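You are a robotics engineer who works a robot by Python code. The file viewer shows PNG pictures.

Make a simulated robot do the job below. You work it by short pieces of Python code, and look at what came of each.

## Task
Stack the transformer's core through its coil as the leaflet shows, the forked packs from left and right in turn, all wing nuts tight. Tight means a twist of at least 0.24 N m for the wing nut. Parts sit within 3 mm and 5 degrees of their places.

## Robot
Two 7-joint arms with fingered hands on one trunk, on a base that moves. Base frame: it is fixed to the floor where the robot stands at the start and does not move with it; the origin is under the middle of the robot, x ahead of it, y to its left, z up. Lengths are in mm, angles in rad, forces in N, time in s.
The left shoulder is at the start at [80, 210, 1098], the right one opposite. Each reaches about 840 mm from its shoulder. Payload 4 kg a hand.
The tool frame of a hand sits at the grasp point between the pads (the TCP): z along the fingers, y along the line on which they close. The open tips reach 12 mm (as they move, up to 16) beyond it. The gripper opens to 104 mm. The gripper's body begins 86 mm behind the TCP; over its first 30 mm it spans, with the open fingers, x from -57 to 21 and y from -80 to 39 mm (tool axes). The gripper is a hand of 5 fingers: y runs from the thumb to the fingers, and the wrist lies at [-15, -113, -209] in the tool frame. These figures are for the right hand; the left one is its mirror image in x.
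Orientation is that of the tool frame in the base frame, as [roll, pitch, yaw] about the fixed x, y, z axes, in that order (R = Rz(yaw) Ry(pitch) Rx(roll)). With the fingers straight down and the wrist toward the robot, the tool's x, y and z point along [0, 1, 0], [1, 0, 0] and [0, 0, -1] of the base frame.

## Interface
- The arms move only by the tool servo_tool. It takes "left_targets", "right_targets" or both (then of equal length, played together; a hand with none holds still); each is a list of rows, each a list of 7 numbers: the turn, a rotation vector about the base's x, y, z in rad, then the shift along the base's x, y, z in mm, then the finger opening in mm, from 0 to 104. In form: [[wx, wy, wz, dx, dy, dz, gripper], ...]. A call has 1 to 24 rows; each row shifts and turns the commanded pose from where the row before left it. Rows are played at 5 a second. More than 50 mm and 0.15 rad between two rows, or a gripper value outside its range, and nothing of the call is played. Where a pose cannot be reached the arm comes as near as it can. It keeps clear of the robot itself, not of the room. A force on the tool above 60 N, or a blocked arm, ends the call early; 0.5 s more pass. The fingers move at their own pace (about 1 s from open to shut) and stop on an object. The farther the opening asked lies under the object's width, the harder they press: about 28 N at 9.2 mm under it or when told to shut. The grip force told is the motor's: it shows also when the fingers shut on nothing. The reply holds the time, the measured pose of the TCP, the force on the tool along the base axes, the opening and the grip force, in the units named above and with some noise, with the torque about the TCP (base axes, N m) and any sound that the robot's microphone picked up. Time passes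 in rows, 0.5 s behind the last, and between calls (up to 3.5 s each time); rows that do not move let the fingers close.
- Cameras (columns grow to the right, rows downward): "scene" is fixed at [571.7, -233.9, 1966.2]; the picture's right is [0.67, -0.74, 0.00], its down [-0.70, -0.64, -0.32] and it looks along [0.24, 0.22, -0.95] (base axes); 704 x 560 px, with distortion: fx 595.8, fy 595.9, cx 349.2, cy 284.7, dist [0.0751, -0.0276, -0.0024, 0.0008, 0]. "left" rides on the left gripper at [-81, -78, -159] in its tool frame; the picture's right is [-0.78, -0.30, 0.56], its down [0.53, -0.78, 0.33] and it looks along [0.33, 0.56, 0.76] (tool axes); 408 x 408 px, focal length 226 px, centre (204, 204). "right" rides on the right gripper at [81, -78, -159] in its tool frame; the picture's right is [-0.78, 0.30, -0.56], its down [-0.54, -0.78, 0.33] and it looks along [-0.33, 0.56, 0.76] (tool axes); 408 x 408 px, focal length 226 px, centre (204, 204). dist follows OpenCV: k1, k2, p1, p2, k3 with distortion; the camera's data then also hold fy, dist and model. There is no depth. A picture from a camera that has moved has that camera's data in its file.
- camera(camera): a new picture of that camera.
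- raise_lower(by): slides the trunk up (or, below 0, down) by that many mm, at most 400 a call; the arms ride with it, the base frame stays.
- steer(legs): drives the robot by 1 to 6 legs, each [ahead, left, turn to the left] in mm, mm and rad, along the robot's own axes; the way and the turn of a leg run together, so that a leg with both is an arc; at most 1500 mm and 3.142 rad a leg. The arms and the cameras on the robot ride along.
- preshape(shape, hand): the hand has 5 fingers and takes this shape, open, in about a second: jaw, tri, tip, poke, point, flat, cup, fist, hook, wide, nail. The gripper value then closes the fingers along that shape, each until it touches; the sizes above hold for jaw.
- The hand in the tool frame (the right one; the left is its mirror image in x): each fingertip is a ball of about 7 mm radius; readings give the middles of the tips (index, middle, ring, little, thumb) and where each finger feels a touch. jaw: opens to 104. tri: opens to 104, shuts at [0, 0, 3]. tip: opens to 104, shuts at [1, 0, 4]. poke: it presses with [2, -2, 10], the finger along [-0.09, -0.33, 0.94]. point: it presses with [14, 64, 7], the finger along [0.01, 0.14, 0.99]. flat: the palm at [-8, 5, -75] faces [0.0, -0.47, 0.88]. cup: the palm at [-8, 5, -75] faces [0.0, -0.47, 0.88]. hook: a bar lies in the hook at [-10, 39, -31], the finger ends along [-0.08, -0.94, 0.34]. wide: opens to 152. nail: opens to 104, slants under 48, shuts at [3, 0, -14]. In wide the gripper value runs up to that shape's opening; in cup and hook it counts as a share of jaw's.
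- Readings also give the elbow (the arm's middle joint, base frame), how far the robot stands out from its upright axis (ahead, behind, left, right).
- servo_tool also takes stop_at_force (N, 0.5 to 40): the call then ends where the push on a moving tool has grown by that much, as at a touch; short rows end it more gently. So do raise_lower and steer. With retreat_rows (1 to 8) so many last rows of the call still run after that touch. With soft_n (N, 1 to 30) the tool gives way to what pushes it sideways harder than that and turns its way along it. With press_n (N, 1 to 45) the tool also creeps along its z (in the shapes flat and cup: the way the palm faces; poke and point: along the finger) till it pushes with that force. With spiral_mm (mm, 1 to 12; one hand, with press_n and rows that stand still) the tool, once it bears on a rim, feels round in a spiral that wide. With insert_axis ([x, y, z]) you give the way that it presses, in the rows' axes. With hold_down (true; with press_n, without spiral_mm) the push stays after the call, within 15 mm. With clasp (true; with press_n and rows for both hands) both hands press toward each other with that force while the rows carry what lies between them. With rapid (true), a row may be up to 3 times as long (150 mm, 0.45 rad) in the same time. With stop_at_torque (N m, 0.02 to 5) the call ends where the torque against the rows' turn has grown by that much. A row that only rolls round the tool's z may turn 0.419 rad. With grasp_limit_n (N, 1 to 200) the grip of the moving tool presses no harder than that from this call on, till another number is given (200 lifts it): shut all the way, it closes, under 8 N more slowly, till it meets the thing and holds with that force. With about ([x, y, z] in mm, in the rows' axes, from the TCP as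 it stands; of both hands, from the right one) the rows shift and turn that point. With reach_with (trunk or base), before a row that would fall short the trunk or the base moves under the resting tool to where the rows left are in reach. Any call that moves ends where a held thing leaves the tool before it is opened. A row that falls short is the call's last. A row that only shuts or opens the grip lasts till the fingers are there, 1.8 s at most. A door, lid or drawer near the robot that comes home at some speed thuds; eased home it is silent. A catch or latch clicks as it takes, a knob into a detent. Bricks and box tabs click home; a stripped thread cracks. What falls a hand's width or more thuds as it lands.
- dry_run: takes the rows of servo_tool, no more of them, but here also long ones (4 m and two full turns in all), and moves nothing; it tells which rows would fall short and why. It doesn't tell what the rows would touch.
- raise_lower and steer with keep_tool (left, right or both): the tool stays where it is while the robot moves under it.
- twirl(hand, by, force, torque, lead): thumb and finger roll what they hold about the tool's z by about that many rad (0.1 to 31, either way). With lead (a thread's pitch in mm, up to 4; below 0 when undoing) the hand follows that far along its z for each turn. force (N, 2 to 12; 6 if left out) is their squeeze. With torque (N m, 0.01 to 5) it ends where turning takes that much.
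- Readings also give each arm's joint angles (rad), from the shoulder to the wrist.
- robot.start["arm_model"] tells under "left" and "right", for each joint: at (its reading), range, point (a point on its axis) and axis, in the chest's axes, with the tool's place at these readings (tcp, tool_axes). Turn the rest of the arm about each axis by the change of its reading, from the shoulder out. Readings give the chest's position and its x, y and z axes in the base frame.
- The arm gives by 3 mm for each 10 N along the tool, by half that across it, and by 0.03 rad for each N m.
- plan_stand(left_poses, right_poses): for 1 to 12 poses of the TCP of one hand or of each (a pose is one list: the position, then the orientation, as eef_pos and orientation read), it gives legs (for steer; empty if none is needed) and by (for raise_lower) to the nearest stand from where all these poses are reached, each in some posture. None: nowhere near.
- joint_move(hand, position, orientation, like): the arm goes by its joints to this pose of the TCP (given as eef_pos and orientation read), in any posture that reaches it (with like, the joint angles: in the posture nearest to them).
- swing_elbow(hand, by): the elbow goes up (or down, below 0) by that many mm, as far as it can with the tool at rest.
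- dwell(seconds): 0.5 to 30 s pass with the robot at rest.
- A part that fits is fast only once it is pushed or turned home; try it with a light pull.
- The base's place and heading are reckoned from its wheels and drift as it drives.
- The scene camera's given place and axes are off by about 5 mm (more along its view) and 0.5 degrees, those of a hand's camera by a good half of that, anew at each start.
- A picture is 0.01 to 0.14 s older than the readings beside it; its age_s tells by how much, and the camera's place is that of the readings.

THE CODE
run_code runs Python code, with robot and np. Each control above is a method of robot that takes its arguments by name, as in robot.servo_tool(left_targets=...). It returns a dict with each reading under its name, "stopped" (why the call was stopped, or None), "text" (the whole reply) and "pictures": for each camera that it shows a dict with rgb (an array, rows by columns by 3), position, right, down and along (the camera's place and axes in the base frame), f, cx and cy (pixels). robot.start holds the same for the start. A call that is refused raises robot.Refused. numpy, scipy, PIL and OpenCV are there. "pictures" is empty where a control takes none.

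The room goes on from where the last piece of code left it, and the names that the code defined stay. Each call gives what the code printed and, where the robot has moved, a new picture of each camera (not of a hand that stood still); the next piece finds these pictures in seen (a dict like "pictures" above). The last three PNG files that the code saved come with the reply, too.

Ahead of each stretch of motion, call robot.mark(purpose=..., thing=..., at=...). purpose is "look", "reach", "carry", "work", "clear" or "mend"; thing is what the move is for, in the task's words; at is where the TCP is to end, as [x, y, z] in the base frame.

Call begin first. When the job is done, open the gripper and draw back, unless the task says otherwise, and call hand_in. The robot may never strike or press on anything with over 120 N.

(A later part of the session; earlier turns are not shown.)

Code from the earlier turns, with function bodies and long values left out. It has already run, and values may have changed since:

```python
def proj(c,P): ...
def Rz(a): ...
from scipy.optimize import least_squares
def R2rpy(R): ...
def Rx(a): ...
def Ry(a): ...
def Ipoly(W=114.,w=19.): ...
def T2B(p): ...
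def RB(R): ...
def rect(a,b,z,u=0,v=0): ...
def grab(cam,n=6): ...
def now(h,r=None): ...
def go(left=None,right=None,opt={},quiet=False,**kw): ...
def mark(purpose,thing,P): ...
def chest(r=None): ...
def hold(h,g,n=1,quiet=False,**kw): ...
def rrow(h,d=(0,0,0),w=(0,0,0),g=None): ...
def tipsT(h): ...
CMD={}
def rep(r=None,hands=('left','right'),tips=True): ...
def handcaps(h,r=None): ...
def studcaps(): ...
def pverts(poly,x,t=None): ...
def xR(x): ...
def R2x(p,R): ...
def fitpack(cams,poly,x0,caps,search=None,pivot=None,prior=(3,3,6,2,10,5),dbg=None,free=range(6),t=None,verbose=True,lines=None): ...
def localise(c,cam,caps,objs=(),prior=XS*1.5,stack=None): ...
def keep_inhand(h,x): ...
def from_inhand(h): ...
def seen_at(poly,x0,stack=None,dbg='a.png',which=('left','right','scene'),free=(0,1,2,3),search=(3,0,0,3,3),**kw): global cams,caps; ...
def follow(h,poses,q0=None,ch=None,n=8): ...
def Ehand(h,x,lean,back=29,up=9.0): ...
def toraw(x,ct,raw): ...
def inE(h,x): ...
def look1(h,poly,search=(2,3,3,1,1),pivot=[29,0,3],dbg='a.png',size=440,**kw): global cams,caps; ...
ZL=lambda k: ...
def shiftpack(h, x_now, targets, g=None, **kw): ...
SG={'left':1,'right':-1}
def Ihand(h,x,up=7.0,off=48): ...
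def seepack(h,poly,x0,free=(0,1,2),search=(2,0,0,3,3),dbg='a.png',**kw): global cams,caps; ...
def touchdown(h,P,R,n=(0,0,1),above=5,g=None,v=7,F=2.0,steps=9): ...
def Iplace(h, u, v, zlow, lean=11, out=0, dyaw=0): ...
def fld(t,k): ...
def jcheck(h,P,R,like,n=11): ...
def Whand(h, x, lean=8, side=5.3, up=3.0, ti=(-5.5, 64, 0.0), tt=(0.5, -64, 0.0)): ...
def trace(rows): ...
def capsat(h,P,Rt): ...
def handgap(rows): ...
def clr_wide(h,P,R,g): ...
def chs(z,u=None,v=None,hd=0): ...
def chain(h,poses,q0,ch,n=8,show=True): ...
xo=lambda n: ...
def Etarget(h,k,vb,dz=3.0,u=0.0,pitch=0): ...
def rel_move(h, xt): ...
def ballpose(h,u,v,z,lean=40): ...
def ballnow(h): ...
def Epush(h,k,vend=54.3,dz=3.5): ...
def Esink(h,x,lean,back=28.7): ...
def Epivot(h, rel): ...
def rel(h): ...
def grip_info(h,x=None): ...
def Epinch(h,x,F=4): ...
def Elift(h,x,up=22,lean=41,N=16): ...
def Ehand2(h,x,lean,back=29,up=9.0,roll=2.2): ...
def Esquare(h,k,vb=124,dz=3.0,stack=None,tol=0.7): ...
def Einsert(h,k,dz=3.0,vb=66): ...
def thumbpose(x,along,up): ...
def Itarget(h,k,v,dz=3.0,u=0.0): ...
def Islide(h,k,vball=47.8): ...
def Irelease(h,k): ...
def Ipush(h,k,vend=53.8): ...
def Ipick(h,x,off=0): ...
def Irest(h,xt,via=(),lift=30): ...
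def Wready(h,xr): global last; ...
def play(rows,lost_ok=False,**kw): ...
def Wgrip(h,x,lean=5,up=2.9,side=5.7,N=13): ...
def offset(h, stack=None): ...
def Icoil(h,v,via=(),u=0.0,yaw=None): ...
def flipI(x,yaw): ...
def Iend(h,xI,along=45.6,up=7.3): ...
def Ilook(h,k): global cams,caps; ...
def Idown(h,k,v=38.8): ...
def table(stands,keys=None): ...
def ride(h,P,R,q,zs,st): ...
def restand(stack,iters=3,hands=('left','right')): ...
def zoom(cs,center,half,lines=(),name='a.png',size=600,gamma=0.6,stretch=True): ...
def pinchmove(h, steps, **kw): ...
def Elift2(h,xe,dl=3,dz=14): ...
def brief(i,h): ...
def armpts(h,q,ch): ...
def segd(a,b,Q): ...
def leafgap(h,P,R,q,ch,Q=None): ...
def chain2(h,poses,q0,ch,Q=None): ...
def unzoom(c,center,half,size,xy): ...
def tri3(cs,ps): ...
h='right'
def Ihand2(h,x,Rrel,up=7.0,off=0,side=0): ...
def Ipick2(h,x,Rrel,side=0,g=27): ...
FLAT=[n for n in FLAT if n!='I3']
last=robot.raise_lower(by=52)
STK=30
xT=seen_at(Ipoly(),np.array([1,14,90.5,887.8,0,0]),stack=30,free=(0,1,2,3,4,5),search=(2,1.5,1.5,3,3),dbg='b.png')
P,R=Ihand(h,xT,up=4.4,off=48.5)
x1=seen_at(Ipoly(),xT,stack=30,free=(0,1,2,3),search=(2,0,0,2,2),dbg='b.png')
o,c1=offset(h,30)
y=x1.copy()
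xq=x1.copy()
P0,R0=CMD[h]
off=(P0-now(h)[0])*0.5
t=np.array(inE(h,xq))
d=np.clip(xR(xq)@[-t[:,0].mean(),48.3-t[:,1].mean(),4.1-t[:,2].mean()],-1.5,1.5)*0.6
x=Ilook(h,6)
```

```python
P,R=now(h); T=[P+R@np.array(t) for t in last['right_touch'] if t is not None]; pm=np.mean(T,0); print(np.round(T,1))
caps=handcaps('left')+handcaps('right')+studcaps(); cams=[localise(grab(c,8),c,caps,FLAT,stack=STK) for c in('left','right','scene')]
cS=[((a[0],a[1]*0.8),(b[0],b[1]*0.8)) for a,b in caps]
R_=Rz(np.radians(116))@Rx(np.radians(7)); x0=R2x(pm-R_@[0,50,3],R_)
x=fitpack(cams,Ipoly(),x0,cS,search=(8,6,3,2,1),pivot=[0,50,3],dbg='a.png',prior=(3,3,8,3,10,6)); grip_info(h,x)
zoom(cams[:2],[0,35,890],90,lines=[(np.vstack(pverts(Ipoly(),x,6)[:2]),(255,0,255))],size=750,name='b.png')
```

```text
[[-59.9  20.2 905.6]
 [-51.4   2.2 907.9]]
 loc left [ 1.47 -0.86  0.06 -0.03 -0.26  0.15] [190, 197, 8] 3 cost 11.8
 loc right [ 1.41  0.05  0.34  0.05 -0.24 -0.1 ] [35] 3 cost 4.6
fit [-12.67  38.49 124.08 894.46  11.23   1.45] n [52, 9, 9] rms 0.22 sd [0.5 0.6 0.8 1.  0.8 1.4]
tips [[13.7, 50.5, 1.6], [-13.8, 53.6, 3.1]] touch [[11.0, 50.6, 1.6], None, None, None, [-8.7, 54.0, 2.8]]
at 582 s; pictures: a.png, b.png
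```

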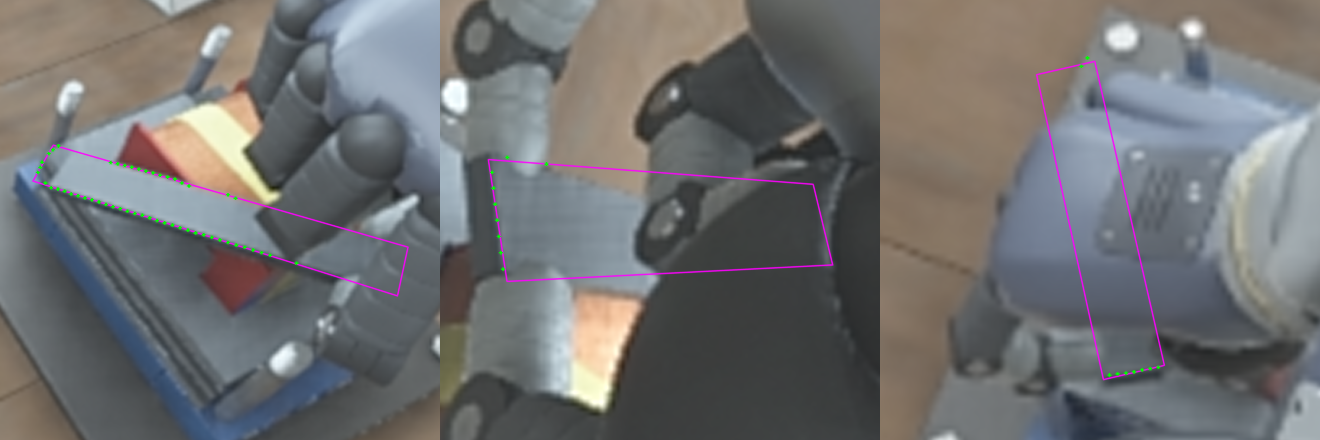

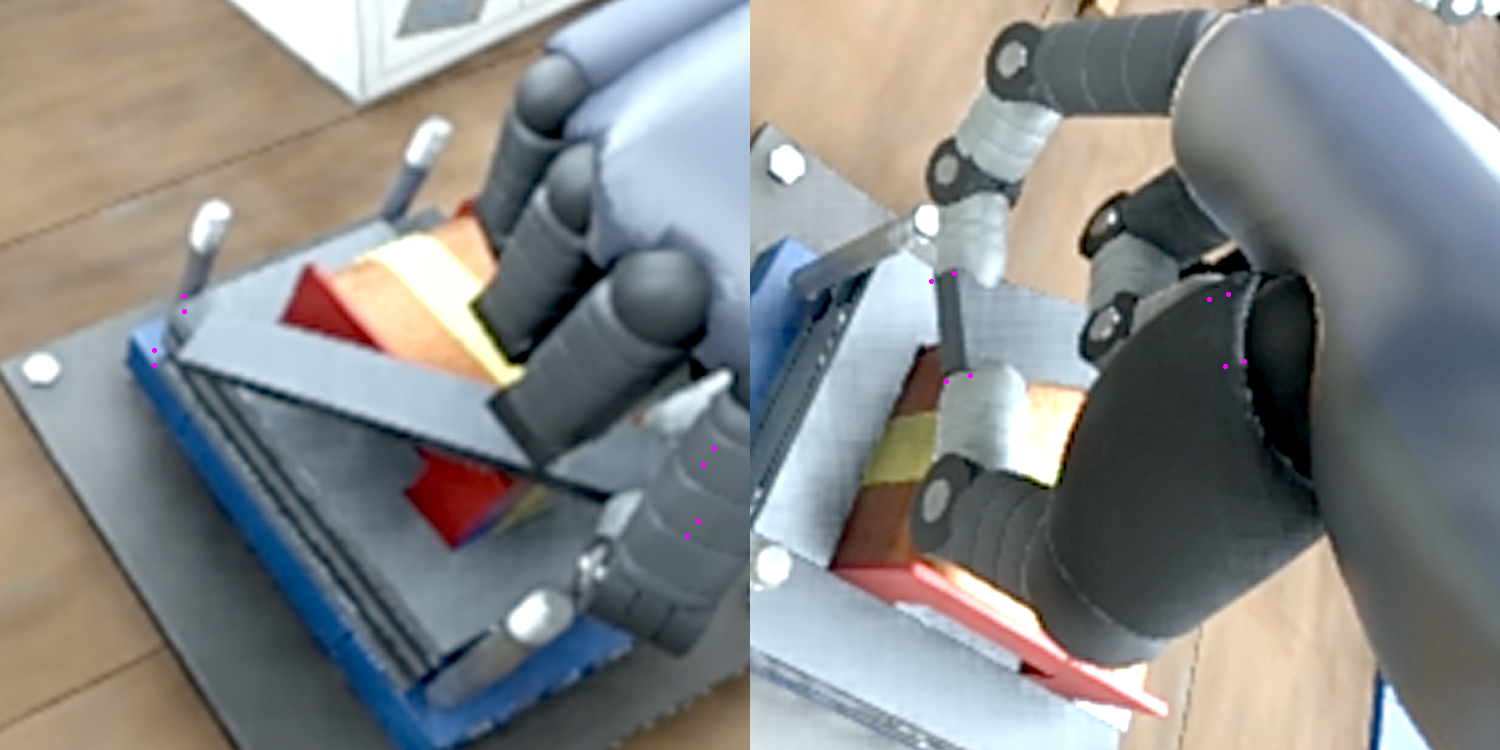

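```python
cl,cr=cams[:2]; uz=lambda c,xy:unzoom(c,[0,35,890],90,750,xy)
obs=[(cl,uz(cl,(215,310)),(-9.5,-57,6)),(cl,uz(cl,(178,357)),(9.5,-57,6)),(cr,uz(cr,(205,275)),(9.5,57,6)),(cr,uz(cr,(220,372)),(-9.5,57,6))]
eo=[(cl,uz(cl,(470,385)),-9.5),(cl,uz(cl,(520,463)),9.5),(cr,uz(cr,(330,318)),9.5),(cr,uz(cr,(330,388)),-9.5)]
def res(y):
    R_=xR(y); o=y[[0,1,3]]; r=[proj(c,o+R_@np.array(p))-m for c,m,p in obs]
    for c,m,sx in eo:
        a,b=proj(c,o+R_@[sx,-30,6]),proj(c,o+R_@[sx,50,6]); n=np.array([b[1]-a[1],a[0]-b[0]]); r.append([(m-a)@n/np.linalg.norm(n)])
    return np.concatenate(r+[(o+R_@[0,52,3]-pm)*0.15])
s=least_squares(res,np.array([-10,30,114,888,18,0.])); print(s.x.round(1),s.fun.round(1))
x=fitpack(cams,Ipoly(),s.x,cS,search=None,dbg='a.png',prior=(3,3,8,3,10,6)); grip_info(h,x); keep_inhand(h,x)
V=np.vstack(pverts(Ipoly(),x,6)[:2]); print(V.round(1))
```

```text
[-12.3  31.1 119.3 887.3  19.6   6.5] [-0.5 -0.3  0.1  0.6  0.1 -0.7 -0.1  0.2 -1.1  0.9  0.8 -1.4  0.1 -0.2  0.1]
fit [-13.45  32.44 119.74 890.07  18.1    5.53] n [54, 21, 9] rms 0.26 sd [0.4 0.4 0.6 0.6 0.4 1.4]
tips [[13.5, 49.4, 1.5], [-14.1, 50.0, 1.5]] touch [[10.9, 49.2, 1.4], None, None, None, [-9.2, 50.9, 1.3]]
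[[ 40.5  51.  879. ]
 [ 31.1  67.4 877.2]
 [-64.7  16.7 912.5]
 [-55.3   0.2 914.3]
 [ 39.1  49.6 873.4]
 [ 29.7  66.  871.5]
 [-66.   15.3 906.8]
 [-56.6  -1.2 908.6]]
at 582 s; pictures: a.png
```

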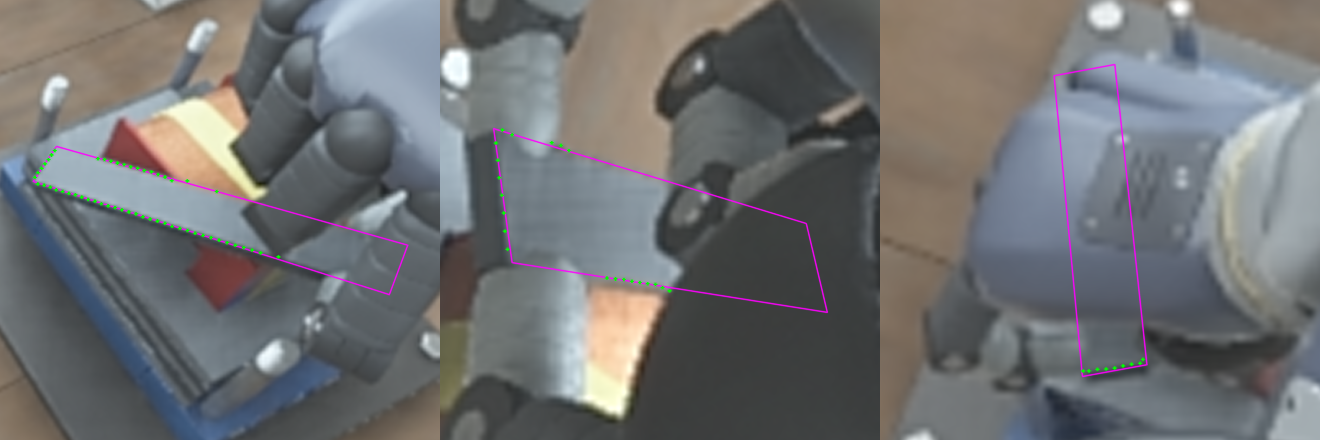

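```python
def clr2(h,P,Rt):
    r=dict(last); r[h+'_eef_pos']=T2B(P); r[h+'_orientation']=R2rpy(RB(Rt)); out=[]
    for k,((a,ra),(b,rb)) in enumerate(handcaps(h,r)[:18]):
        dc=ds=99
        for t in np.linspace(0,1,8):
            q=a+(b-a)*t; rr=ra+(rb-ra)*t
            dc=min(dc,np.linalg.norm(np.maximum(np.abs(q-[0,0,849])-[36.2,27.6,40],0))-rr)
            for p in rect(62,38,0): ds=min(ds,np.hypot(np.linalg.norm(q[:2]-p[:2]),max(0,q[2]-888))-3.7-rr)
        if dc<6: out.append(('coil',k,round(float(dc),1)))
        if ds<5: out.append(('stud',k,round(float(ds),1)))
    return out
print(last['right_fingertips'])
P0,R0=now(h); piv=np.array(last[h+'_fingertips'])[[0,4]].mean(0)
for dy in(-28,-20):
  for dt in(4,8,12):
    R1=Ry(np.radians(-dt))@Rz(np.radians(dy))@R0
    for z in(870,863): print(dy,dt,z,clr2(h,np.array([-50,39.5,z])-R1@piv,R1))
R1=Ry(np.radians(-8))@Rz(np.radians(-28))@R0
chain2(h,[(P0,R0),(np.array([-47,40,905])-R1@piv,R1),(np.array([-50,39.5,863])-R1@piv,R1)],last[h+'_joint angles'],chest())
```

```text
[[13.5, 11.0, -13.9], [-8.0, -2.6, -59.1], [-24.9, -4.0, -65.6], [-36.5, -6.6, -70.0], [1.2, -13.7, -15.9]]
-28 4 870 [('coil', 7, 0.3), ('coil', 8, 0.3), ('coil', 11, 6.0)]
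-28 4 863 [('coil', 7, -3.5), ('coil', 8, -3.5), ('coil', 10, 1.5), ('coil', 11, -0.4)]
-28 8 870 [('coil', 7, 1.2), ('coil', 8, 1.2)]
-28 8 863 [('coil', 7, -3.0), ('coil', 8, -3.0), ('coil', 10, 3.2), ('coil', 11, 1.4)]
-28 12 870 [('coil', 7, 2.4), ('coil', 8, 2.4)]
-28 12 863 [('coil', 7, -1.8), ('coil', 8, -1.8), ('coil', 10, 4.7), ('coil', 11, 3.1)]
-20 4 870 [('coil', 0, 4.4), ('coil', 7, 1.7), ('coil', 8, 1.7)]
-20 4 863 [('coil', 0, 4.4), ('coil', 7, -1.4), ('coil', 8, -1.4), ('coil', 10, 1.8), ('coil', 11, 1.5)]
-20 8 870 [('coil', 0, 4.5), ('coil', 7, 2.5), ('coil', 8, 2.5)]
-20 8 863 [('coil', 0, 4.5), ('coil', 7, -1.1), ('coil', 8, -1.1), ('coil', 10, 3.6), ('coil', 11, 3.2)]
-20 12 870 [('coil', 0, 4.6), ('coil', 7, 3.5), ('coil', 8, 3.5)]
-20 12 863 [('coil', 0, 4.6), ('coil', 7, -0.4), ('coil', 8, -0.4), ('coil', 10, 5.2), ('coil', 11, 4.8)]
[-46.  12. 892.] [ 0.34 -0.19 -0.33  2.09  0.6  -1.83 -1.46] err 0 mg 0.18 elb [-317.  -91.  986.] wr [ -40. -101. 1102.] leaf (305, 224)
[-37.  38. 892.] [ 0.35 -0.55 -0.43  2.23  0.35 -1.26 -1.24] err 0 mg 0.34 elb [-408.  -60. 1030.] wr [-114.  -65. 1093.] leaf (367, 236)
[-40.  37. 850.] [ 0.34 -0.59 -0.37  2.11  0.41 -1.13 -1.35] err 0 mg 0.46 elb [-417.  -57. 1037.] wr [-117.  -66. 1051.] leaf (349, 222)
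at 582 s; pictures: none, as the robot has not moved
```

```python
mark('mend','straight pack',[-40,37,852])
pm=tipsT(h)[[0,4]].mean(0); print(pm)
pinchmove(h,[(-50.5-pm[0],40.5-pm[1],-2,-27.5,5)],vmax=4,wmax=0.04,opt=dict(stop_at_force=3,lost_ok=True))
def Ilook2(h,x0=None,search=(5,7.5,3,1,1)):
    global cams,caps
    caps=handcaps('left')+handcaps('right')+studcaps(); cams=[localise(grab(c,5),c,caps,FLAT,stack=STK) for c in('left','right','scene')]
    cS=[((a[0],a[1]*0.8),(b[0],b[1]*0.8)) for a,b in caps]; x0=from_inhand(h) if x0 is None else x0
    x=fitpack(cams,Ipoly(),x0,cS,search=search,pivot=[0,-SG[h]*49,3],dbg='a.png',prior=(2,2,6,2,10,4)); print('  was',x0.round(1)); keep_inhand(h,x); grip_info(h)
    print(np.vstack(pverts(Ipoly(),x,6)[:2]).round(1)); return x
x=Ilook2(h)
```

```text
[-54.70939812  10.37720985 906.90021211]
  track err right [-1.   0.2 -0.9] [-0.03 -0.07  0.15]
right T [-41.6  37.8 890.3] rpy [-8.7  0.3 64.9] F [ 0.8  0.  -0.6] M [0.03 0.02 0.04] w 12.6 gf 17.6 q [ 0.35 -0.48 -0.46  2.21  0.3  -1.35 -1.16] elb [-397.  -62. 1018.]
    tips [7.3, 14.2, -13.3] [6.5, -14.7, -15.3] mean F 
  t 585.1 chest z 1279.5 ['right_touch: [[7.4, 8.8, -14.3], -, -, -, [6.6, -9.9, -14.6]]']
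 loc left [ 1.41 -0.87  0.11 -0.03 -0.26  0.16] [190, 197, 8] 3 cost 11.8
 loc right [ 1.29  0.46  0.16  0.08 -0.11 -0.1 ] [126, 31] 2 cost 5.6
fit [  0.22  42.11  91.27 893.33   7.81  -1.75] n [27, 6, 22] rms 0.4 sd [0.5 0.4 0.6 0.7 0.4 3.1]
  was [ -2.8  40.7  91.8 890.8  13.7   8.1]
tips [[13.8, 44.6, 2.5], [-12.2, 57.3, 3.8]] touch [[9.1, 47.3, 3.3], None, None, None, [-7.9, 55.0, 3.3]]
[[ 57.7  33.9 891.2]
 [ 57.3  52.9 891.8]
 [-55.6  50.  907.3]
 [-55.2  31.  906.7]
 [ 56.9  34.1 885.3]
 [ 56.5  53.1 885.9]
 [-56.4  50.1 901.4]
 [-56.   31.1 900.8]]
at 585 s; pictures: scene, right, a.png
```

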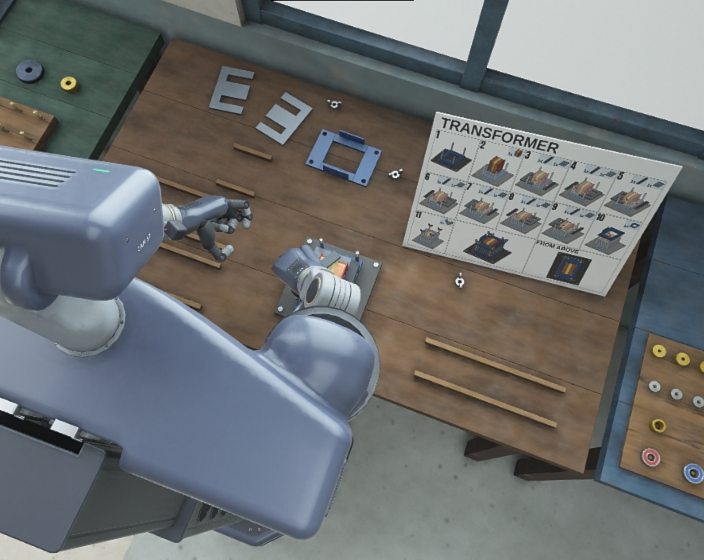

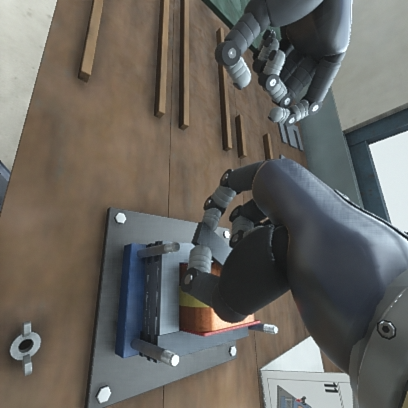

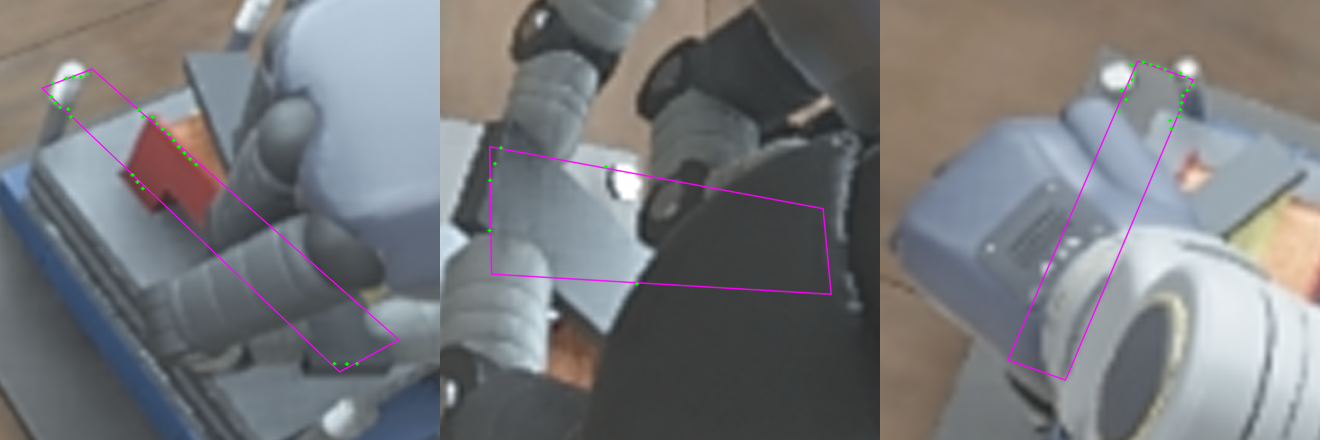

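```python
def pinchpt(h):
    P,R=now(h); return np.mean([P+R@np.array(t) for t in (last[h+'_touch'][0],last[h+'_touch'][4])],0)
pm=pinchpt(h); R_=Rz(np.radians(66))@Rx(np.radians(9)); x=Ilook2(h,R2x(pm-R_@[0,50,3],R_),search=(6,4.5,3,2,1))
```

```text
loc left [ 1.42 -0.87  0.1  -0.03 -0.26  0.16] [190, 197, 8] 3 cost 11.8
 loc right [ 1.29  0.47  0.16  0.08 -0.11 -0.1 ] [126, 31] 2 cost 5.7
fit [ -6.19  21.76  64.58 895.48   7.56   3.59] n [31, 28, 29] rms 0.24 sd [0.4 0.2 0.3 0.3 0.3 1.3]
  was [ -5.3  21.4  66.  892.7   9.    0. ]
tips [[13.1, 48.8, 1.2], [-15.9, 48.2, 1.7]] touch [[7.7, 49.1, 1.8], None, None, None, [-11.0, 48.1, 1.3]]
[[ 41.4 -11.5 894.5]
 [ 49.6   5.6 893.3]
 [-52.1  55.  908.3]
 [-60.2  37.9 909.5]
 [ 40.6 -11.5 888.6]
 [ 48.7   5.6 887.4]
 [-53.   55.  902.4]
 [-61.1  37.9 903.6]]
at 585 s; pictures: a.png
```

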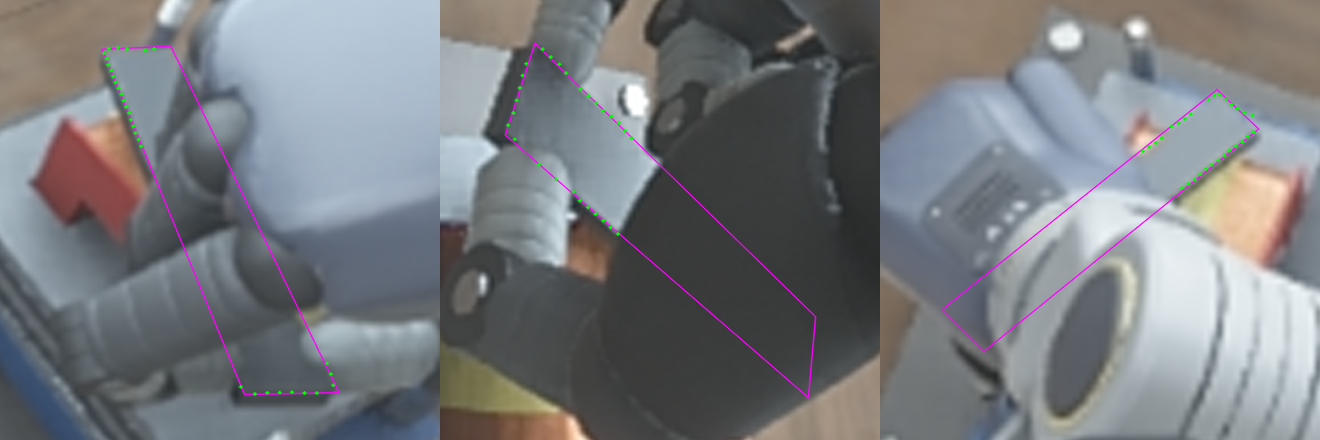

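```python
play({h:[rrow(h,g=0)]*3},grasp_limit_n=12,lost_ok=True); x=Ilook2(h,search=(4,3,1.5,1,1))
```

```text
track err right [-0.6  0.  -0.3] [ 0.01 -0.11  0.14]
right T [-41.7  37.8 890.4] rpy [-8.8  0.3 64.9] F [ 0.3  0.1 -0.2] M [0.   0.   0.04] w 12.2 gf 12.4 q [ 0.35 -0.48 -0.46  2.21  0.3  -1.35 -1.16] elb [-397.  -62. 1018.]
    tips [3.3, 12.5, -14.0] [6.5, -14.7, -15.3] mean F [ 0.12  0.08 -0.4 ]
  t 586.0 chest z 1279.4 ['right_touch: [[4.2, 8.6, -14.0], -, -, -, [6.5, -10.4, -14.1]]']
 loc left [ 1.38 -0.84  0.07 -0.03 -0.27  0.14] [190, 197, 7] 3 cost 11.1
 loc right [ 1.23  0.42  0.2   0.08 -0.12 -0.1 ] [128, 31] 2 cost 5.6
fit [ -7.02  17.91  58.78 893.19   9.35   0.61] n [11, 29, 29] rms 0.33 sd [0.4 0.6 0.5 0.9 1.2 1.2]
  was [ -6.3  21.7  64.6 895.6   7.5   3.5]
tips [[10.8, 47.8, 2.9], [-16.6, 48.3, 3.4]] touch [[6.8, 48.2, 2.6], None, None, None, [-12.3, 48.4, 2.2]]
[[ 37.  -19.9 890. ]
 [ 46.8  -3.6 889.7]
 [-49.3  54.8 908.3]
 [-59.1  38.6 908.5]
 [ 36.1 -19.4 884. ]
 [ 45.9  -3.2 883.8]
 [-50.1  55.3 902.3]
 [-60.   39.  902.6]]
at 586 s; pictures: scene, a.png
```

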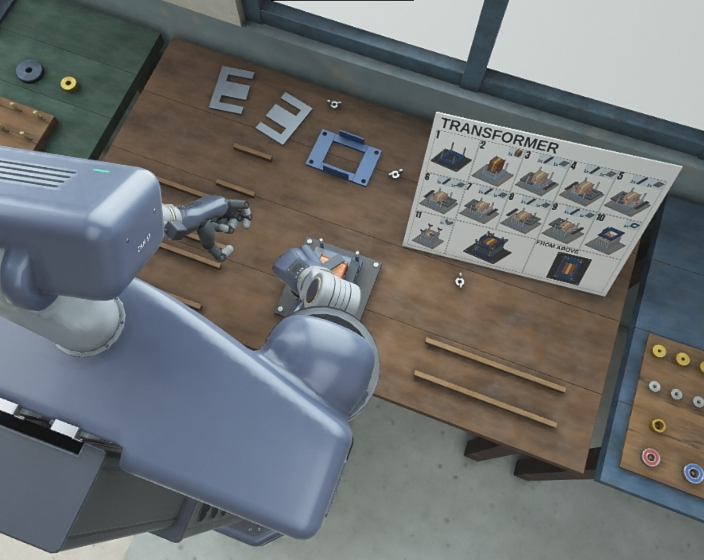

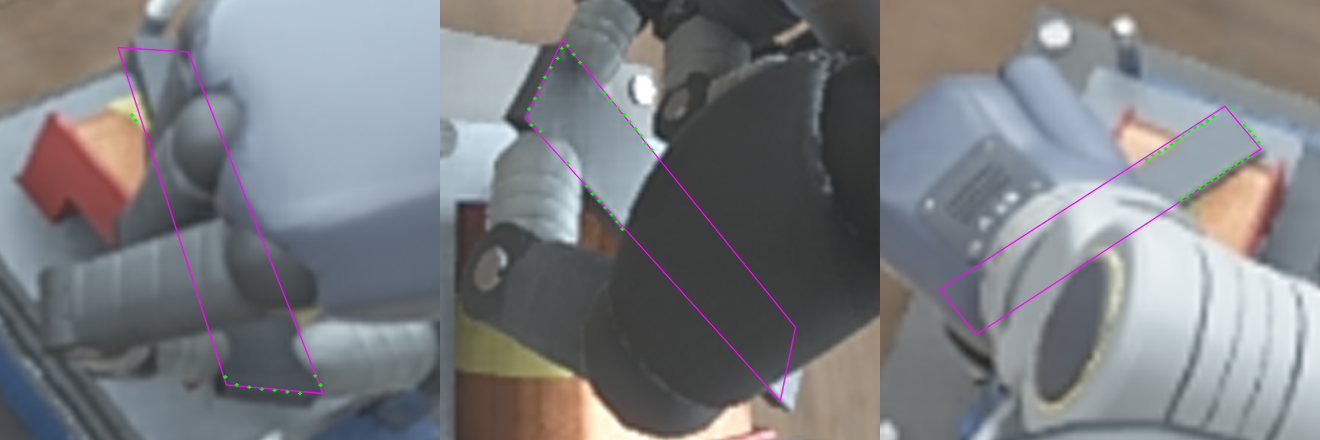

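```python
pm=pinchpt(h); print(pm)
rows=None
pinchmove(h,[(-50.0-pm[0],31.5-pm[1],902.5-pm[2],33,-1)],vmax=4,wmax=0.045,opt=dict(stop_at_force=3,lost_ok=True))
def Iguess(h,tilt):
    t=tipsT(h)[[0,4]]; d=t[0]-t[1]; yaw=np.degrees(np.arctan2(d[1],d[0])); R_=Rz(np.radians(yaw))@Rx(np.radians(-SG[h]*tilt)); return R2x(pinchpt(h)-R_@[0,-SG[h]*48.5,2.5],R_)
x=Ilook2(h,Iguess(h,10),search=(7,6,3,1,1))
```

```text
[-48.79952481  40.17393366 903.4744508 ]
  track err right [ 0.7  0.2 -0.9] [ 0.05  0.03 -0.26]
right T [-42.1  33.2 888.6] rpy [-7.8  0.7 97.6] F [ 0.3 -0.1  0.2] M [-0.01 -0.01  0.03] w 12.2 gf 12.0 q [ 0.29 -0.19 -0.35  2.06  0.59 -1.77 -1.54] elb [-323.  -92.  985.]
    tips [5.1, 13.8, -13.1] [2.8, -15.3, -13.6] mean F 
  t 589.3 chest z 1279.4 ['right_touch: [[3.0, 9.0, -11.8], -, -, -, [2.8, -8.9, -13.0]]']
 loc left [ 1.22 -0.64  0.34 -0.04 -0.25  0.13] [190, 197, 8] 2 cost 11.1
 loc right [ 1.47  0.08  0.45  0.07 -0.18 -0.25] [31] 2 cost 10.6
fit [ -1.81  38.59  99.23 882.37  20.49   0.01] n [54, 23, 4] rms 0.27 sd [0.5 0.3 0.7 0.4 0.4 0.9]
  was [ -0.4  42.6 102.  889.6  10.    0. ]
tips [[15.3, 50.5, 0.7], [-13.9, 49.6, 2.3]] touch [[10.4, 48.2, 0.6], None, None, None, [-7.5, 49.2, 1.7]]
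[[ 54.5  38.1 868. ]
 [ 51.4  56.9 868. ]
 [-54.   39.7 907.9]
 [-50.9  21.  907.9]
 [ 52.4  37.8 862.4]
 [ 49.4  56.5 862.4]
 [-56.   39.4 902.3]
 [-53.   20.6 902.3]]
at 589 s; pictures: scene, right, a.png
```

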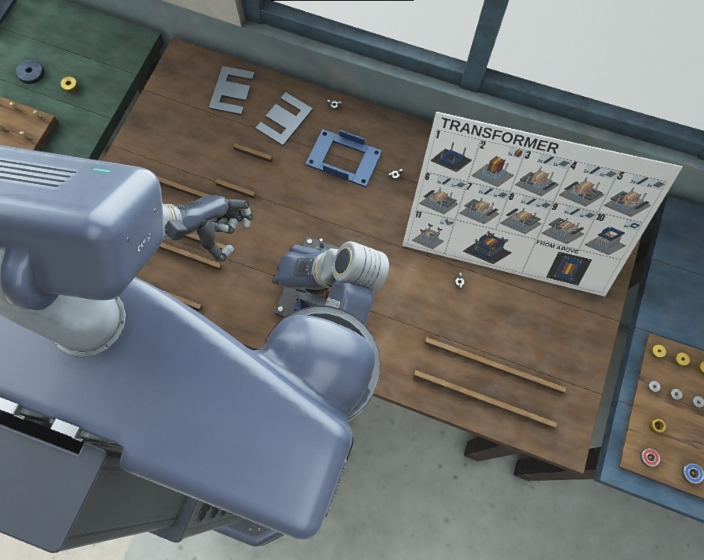

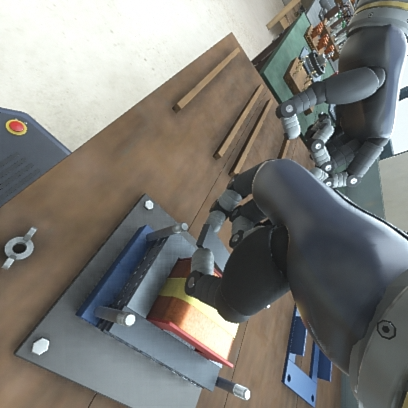

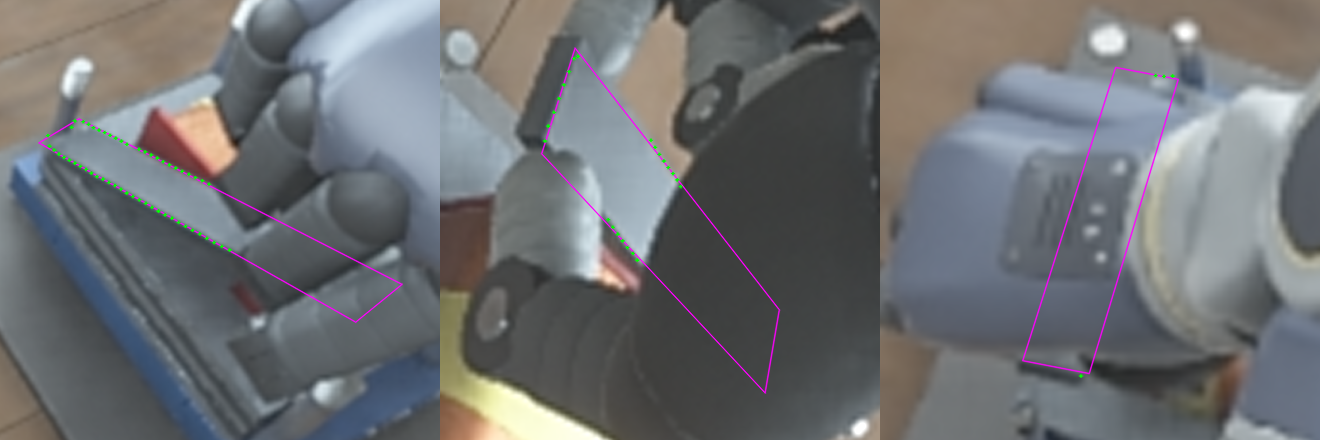

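```python
mark('carry','straight pack',[-41,40,852])
pinchmove(h,[(0.3,7.8,-1,-8.5,0),(0.5,8.3,-8,-8.5,0),(0.5,8.3,-22,-8.5,1)],vmax=3.6,wmax=0.04,rnd=3,opt=dict(stop_at_force=2.6,lost_ok=True))
x=Ilook2(h,Iguess(h,12),search=(6,4.5,3,1,1))
```

```text
track err right [-0.2  0.1  1.7] [-0.    0.31 -0.14]
right T [-41.8  40.6 868.8] rpy [-8.5  0.8 89.1] F [-1.7 -0.1 -0.3] M [-0.   -0.03 -0.03] w 12.2 gf 11.8 q [ 0.28 -0.3  -0.36  2.06  0.52 -1.58 -1.49] elb [-353.  -84.  997.]
    tips [5.1, 13.8, -13.1] [2.8, -15.3, -13.6] mean F 
  t 591.8 chest z 1279.4 ['right_touch: [[4.6, 8.7, -13.0], -, -, -, [2.4, -9.9, -13.4]]']
 loc left [ 1.27 -0.6   0.29 -0.04 -0.26  0.12] [190, 197, 8] 2 cost 11.2
 loc right [ 1.52 -0.    0.74  0.08 -0.2  -0.21] [31] 2 cost 5.6
fit [ -0.93  39.93  88.89 869.31  12.12   1.6 ] n [44, 15, 14] rms 0.22 sd [0.5 0.3 0.6 0.5 0.3 1.3]
  was [ -0.4  43.1  93.4 868.8  12.    0. ]
tips [[13.5, 49.3, 1.6], [-15.6, 47.2, 2.5]] touch [[8.4, 48.8, 1.6], None, None, None, [-10.2, 46.7, 2.5]]
[[ 55.9  29.2 863.5]
 [ 56.2  48.1 862.9]
 [-55.2  51.  886.9]
 [-55.6  32.  887.4]
 [ 54.6  29.  857.6]
 [ 55.   48.  857.1]
 [-56.5  50.8 881. ]
 [-56.8  31.8 881.5]]
at 592 s; pictures: scene, right, a.png
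```

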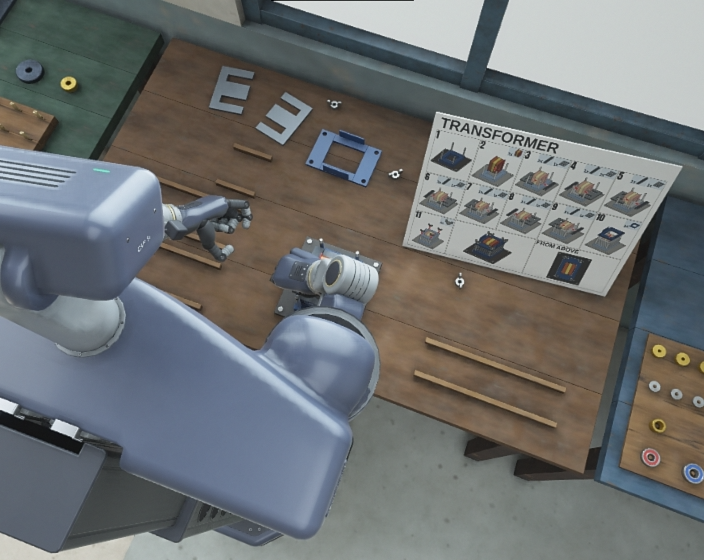

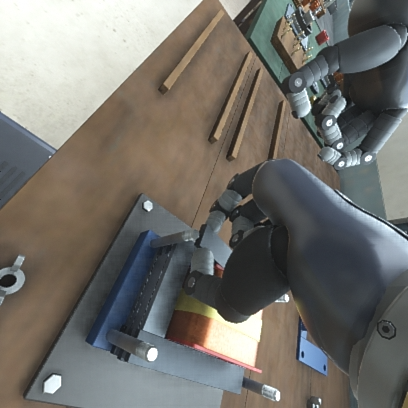

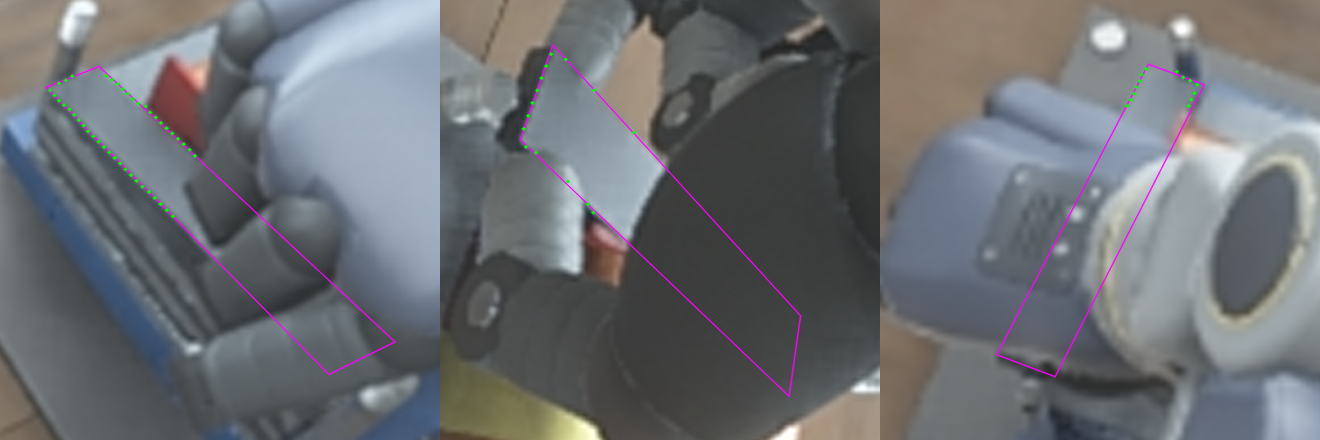

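```python
pinchmove(h,[(-0.8,-1.5,-8,0,0),(-0.9,-2.3,-17,0,0.5)],vmax=3.4,rnd=3,opt=dict(stop_at_force=2.8,lost_ok=True)); print(pinchpt(h).round(1) if last.get(h+'_touch') else None)
if not last['stopped']:
    play({h:[rrow(h,(0,0,-1.0))]*5},stop_at_force=2.0,lost_ok=True); print(tipsT(h)[[0,4]].round(1))
x=Ilook2(h,Iguess(h,3),search=(6,3,3,1,1))
```

```text
track err right [-1.1  0.2 -0.9] [ 0.16 -0.03 -0.15]
right T [-43.6  38.5 850.1] rpy [-9.2  0.7 89. ] F [ 0.2  0.1 -1.1] M [-0.03 -0.03 -0.02] w 12.5 gf 12.1 q [ 0.28 -0.33 -0.33  2.02  0.52 -1.52 -1.56] elb [-362.  -77. 1000.]
    tips [5.1, 13.8, -13.1] [2.5, -15.0, -14.0] mean F 
  t 593.6 chest z 1279.4 ['right_touch: [[3.8, 9.1, -12.7], -, -, -, [3.3, -9.4, -15.0]]']
[-49.3  38.6 863.2]
right T [-43.9  38.1 852.1] rpy [-9.2  0.7 89. ] F [ 0.1 -0.   0.1] M [ 0.01 -0.03 -0.01] w 12.5 gf 12.0 q [ 0.28 -0.33 -0.34  2.02  0.52 -1.52 -1.55] elb [-362.  -77. 1000.]
    tips [5.1, 13.8, -13.1] [2.5, -15.0, -14.0] mean F 
  t 594.7 chest z 1279.4 ['right_touch: [[3.7, 8.7, -14.3], -, -, -, [3.1, -10.4, -15.5]]', "stopped in row 3 (right hand): the force on the tool changed by as much as was asked; the commanded pose now lies on the row's line, as far along as the tool got"]
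[[-50.8  52.2 864.1]
 [-48.9  23.4 865.7]]
 loc left [ 0.33  0.01  0.59  0.08 -0.21  0.16] [194, 182, 5] 2 cost 8.0
 loc right [ 0.71 -0.13  1.21  0.09 -0.12 -0.25] [31] 2 cost 6.9
fit [  0.49  38.46  89.7  858.84   3.28   1.75] n [37, 10, 14] rms 0.2 sd [0.5 0.3 0.5 0.6 0.4 1.7]
  was [ -1.5  40.8  93.8 861.2   3.    0. ]
tips [[13.3, 51.6, 2.7], [-15.6, 49.6, 3.5]] touch [[8.2, 50.6, 4.0], None, None, None, [-11.0, 50.5, 5.0]]
[[ 57.7  28.8 861.9]
 [ 57.8  47.7 861.3]
 [-56.   48.5 867.8]
 [-56.1  29.5 868.4]
 [ 57.3  28.6 855.9]
 [ 57.4  47.6 855.3]
 [-56.4  48.4 861.8]
 [-56.5  29.4 862.4]]
at 595 s; pictures: scene, right, a.png
```

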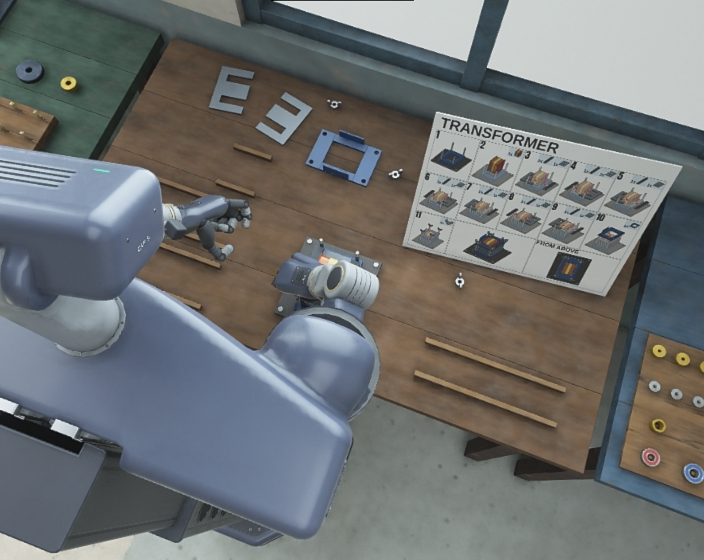

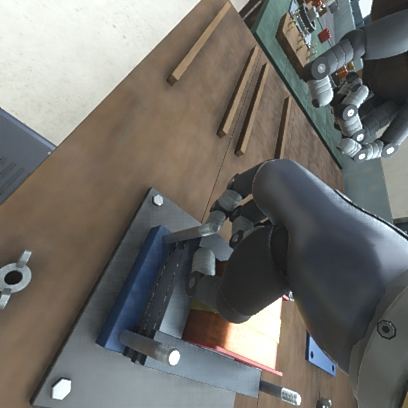

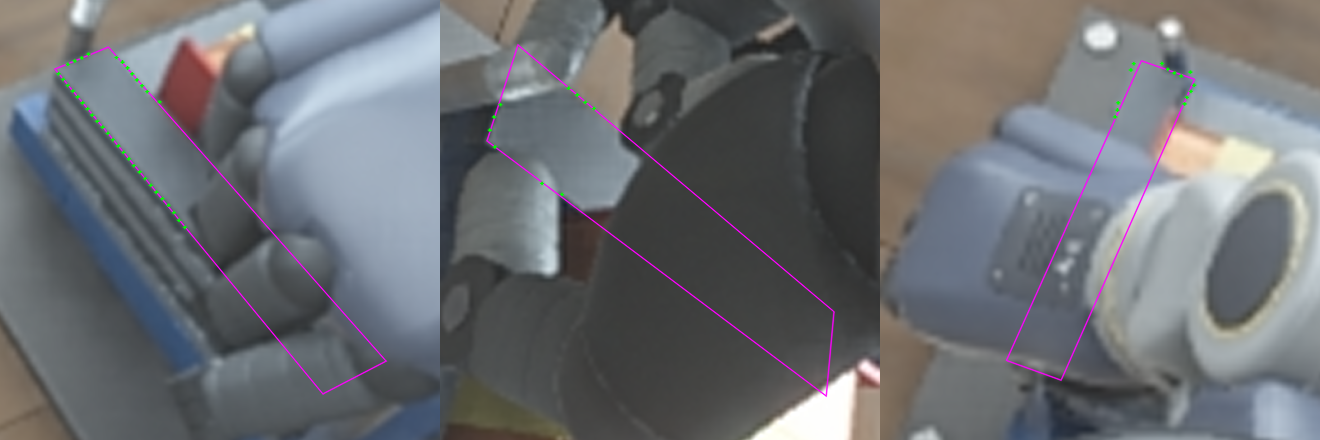

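```python
play({h:[rrow(h,g=17),rrow(h,g=21),rrow(h,g=25),rrow(h,g=25)]},lost_ok=True,grasp_limit_n=6)
x6=seen_at(Ipoly(),np.array([0,38.5,90,ZL(6),0,0.]),stack=30,free=(0,1,2),search=(4,0,0,1,3),dbg='b.png')
if abs(x6[1]-38)<6:
    mark('clear','straight pack',CMD[h][0]+[-1,0,55])
    play({h:[rrow(h,(-1.0,0,2.0)),rrow(h,(0,0,6)),rrow(h,(0,0,11)),rrow(h,(0,0,14)),rrow(h,(0,0,14)),rrow(h,(0,0,10))]},lost_ok=True,grasp_limit_n=20)
    x6=seen_at(Ipoly(),x6,stack=30,free=(0,1,2),search=(3,0,0,1,2),dbg='a.png')
```

```text
track err right [-0.1  0.   0.2] [-0.  0.  0.]
right T [-44.   38.2 852.3] rpy [-9.2  0.7 89. ] F [-0.3  0.2 -0.1] M [ 0.01 -0.02  0.01] w 25.5 gf 0.0 q [ 0.28 -0.33 -0.34  2.02  0.52 -1.52 -1.55] elb [-362.  -77. 1000.]
    tips [3.4, 20.1, -13.7] [1.7, -21.0, -14.9] mean F [-0.13 -0.05 -0.34]
  t 596.4 chest z 1279.4 ['right_touch: [-, -, -, -, [-9.2, -42.2, -19.4]]']
 loc left [ 0.42 -0.02  0.56  0.08 -0.21  0.18] [194, 185, 5] 2 cost 8.0
 loc right [ 0.67 -0.15  1.15  0.09 -0.12 -0.26] [31] 2 cost 6.7
fit [  0.1   39.04  90.34 857.13   0.     0.  ] n [35, 13, 10] rms 0.3 sd [0.3 0.1 0.2]
  track err right [-1.1  0.5 -0.7] [-0.11  0.    0.1 ]
right T [-46.1  38.7 908.5] rpy [-9.2  0.8 89.1] F [-0.1 -0.2 -0.3] M [-0.02 -0.01 -0.01] w 25.3 gf 0.0 q [ 0.26 -0.26 -0.36  2.17  0.53 -1.69 -1.4 ] elb [-340.  -88.  992.]
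    tips [3.4, 20.1, -13.7] [2.5, -20.4, -15.2] mean F 
  t 598.1 chest z 1279.4 []
 loc left [ 0.36 -0.03  0.62  0.08 -0.21  0.17] [193, 185, 7] 2 cost 8.6
 loc right [ 1.94 -0.52  0.86 -0.02 -0.3  -0.24] [31] 2 cost 8.7
fit [  0.04  39.14  89.86 857.13   0.     0.  ] n [69, 14, 7] rms 0.23 sd [0.4 0.1 0.2]
at 598 s; pictures: scene, right, b.png, a.png
```

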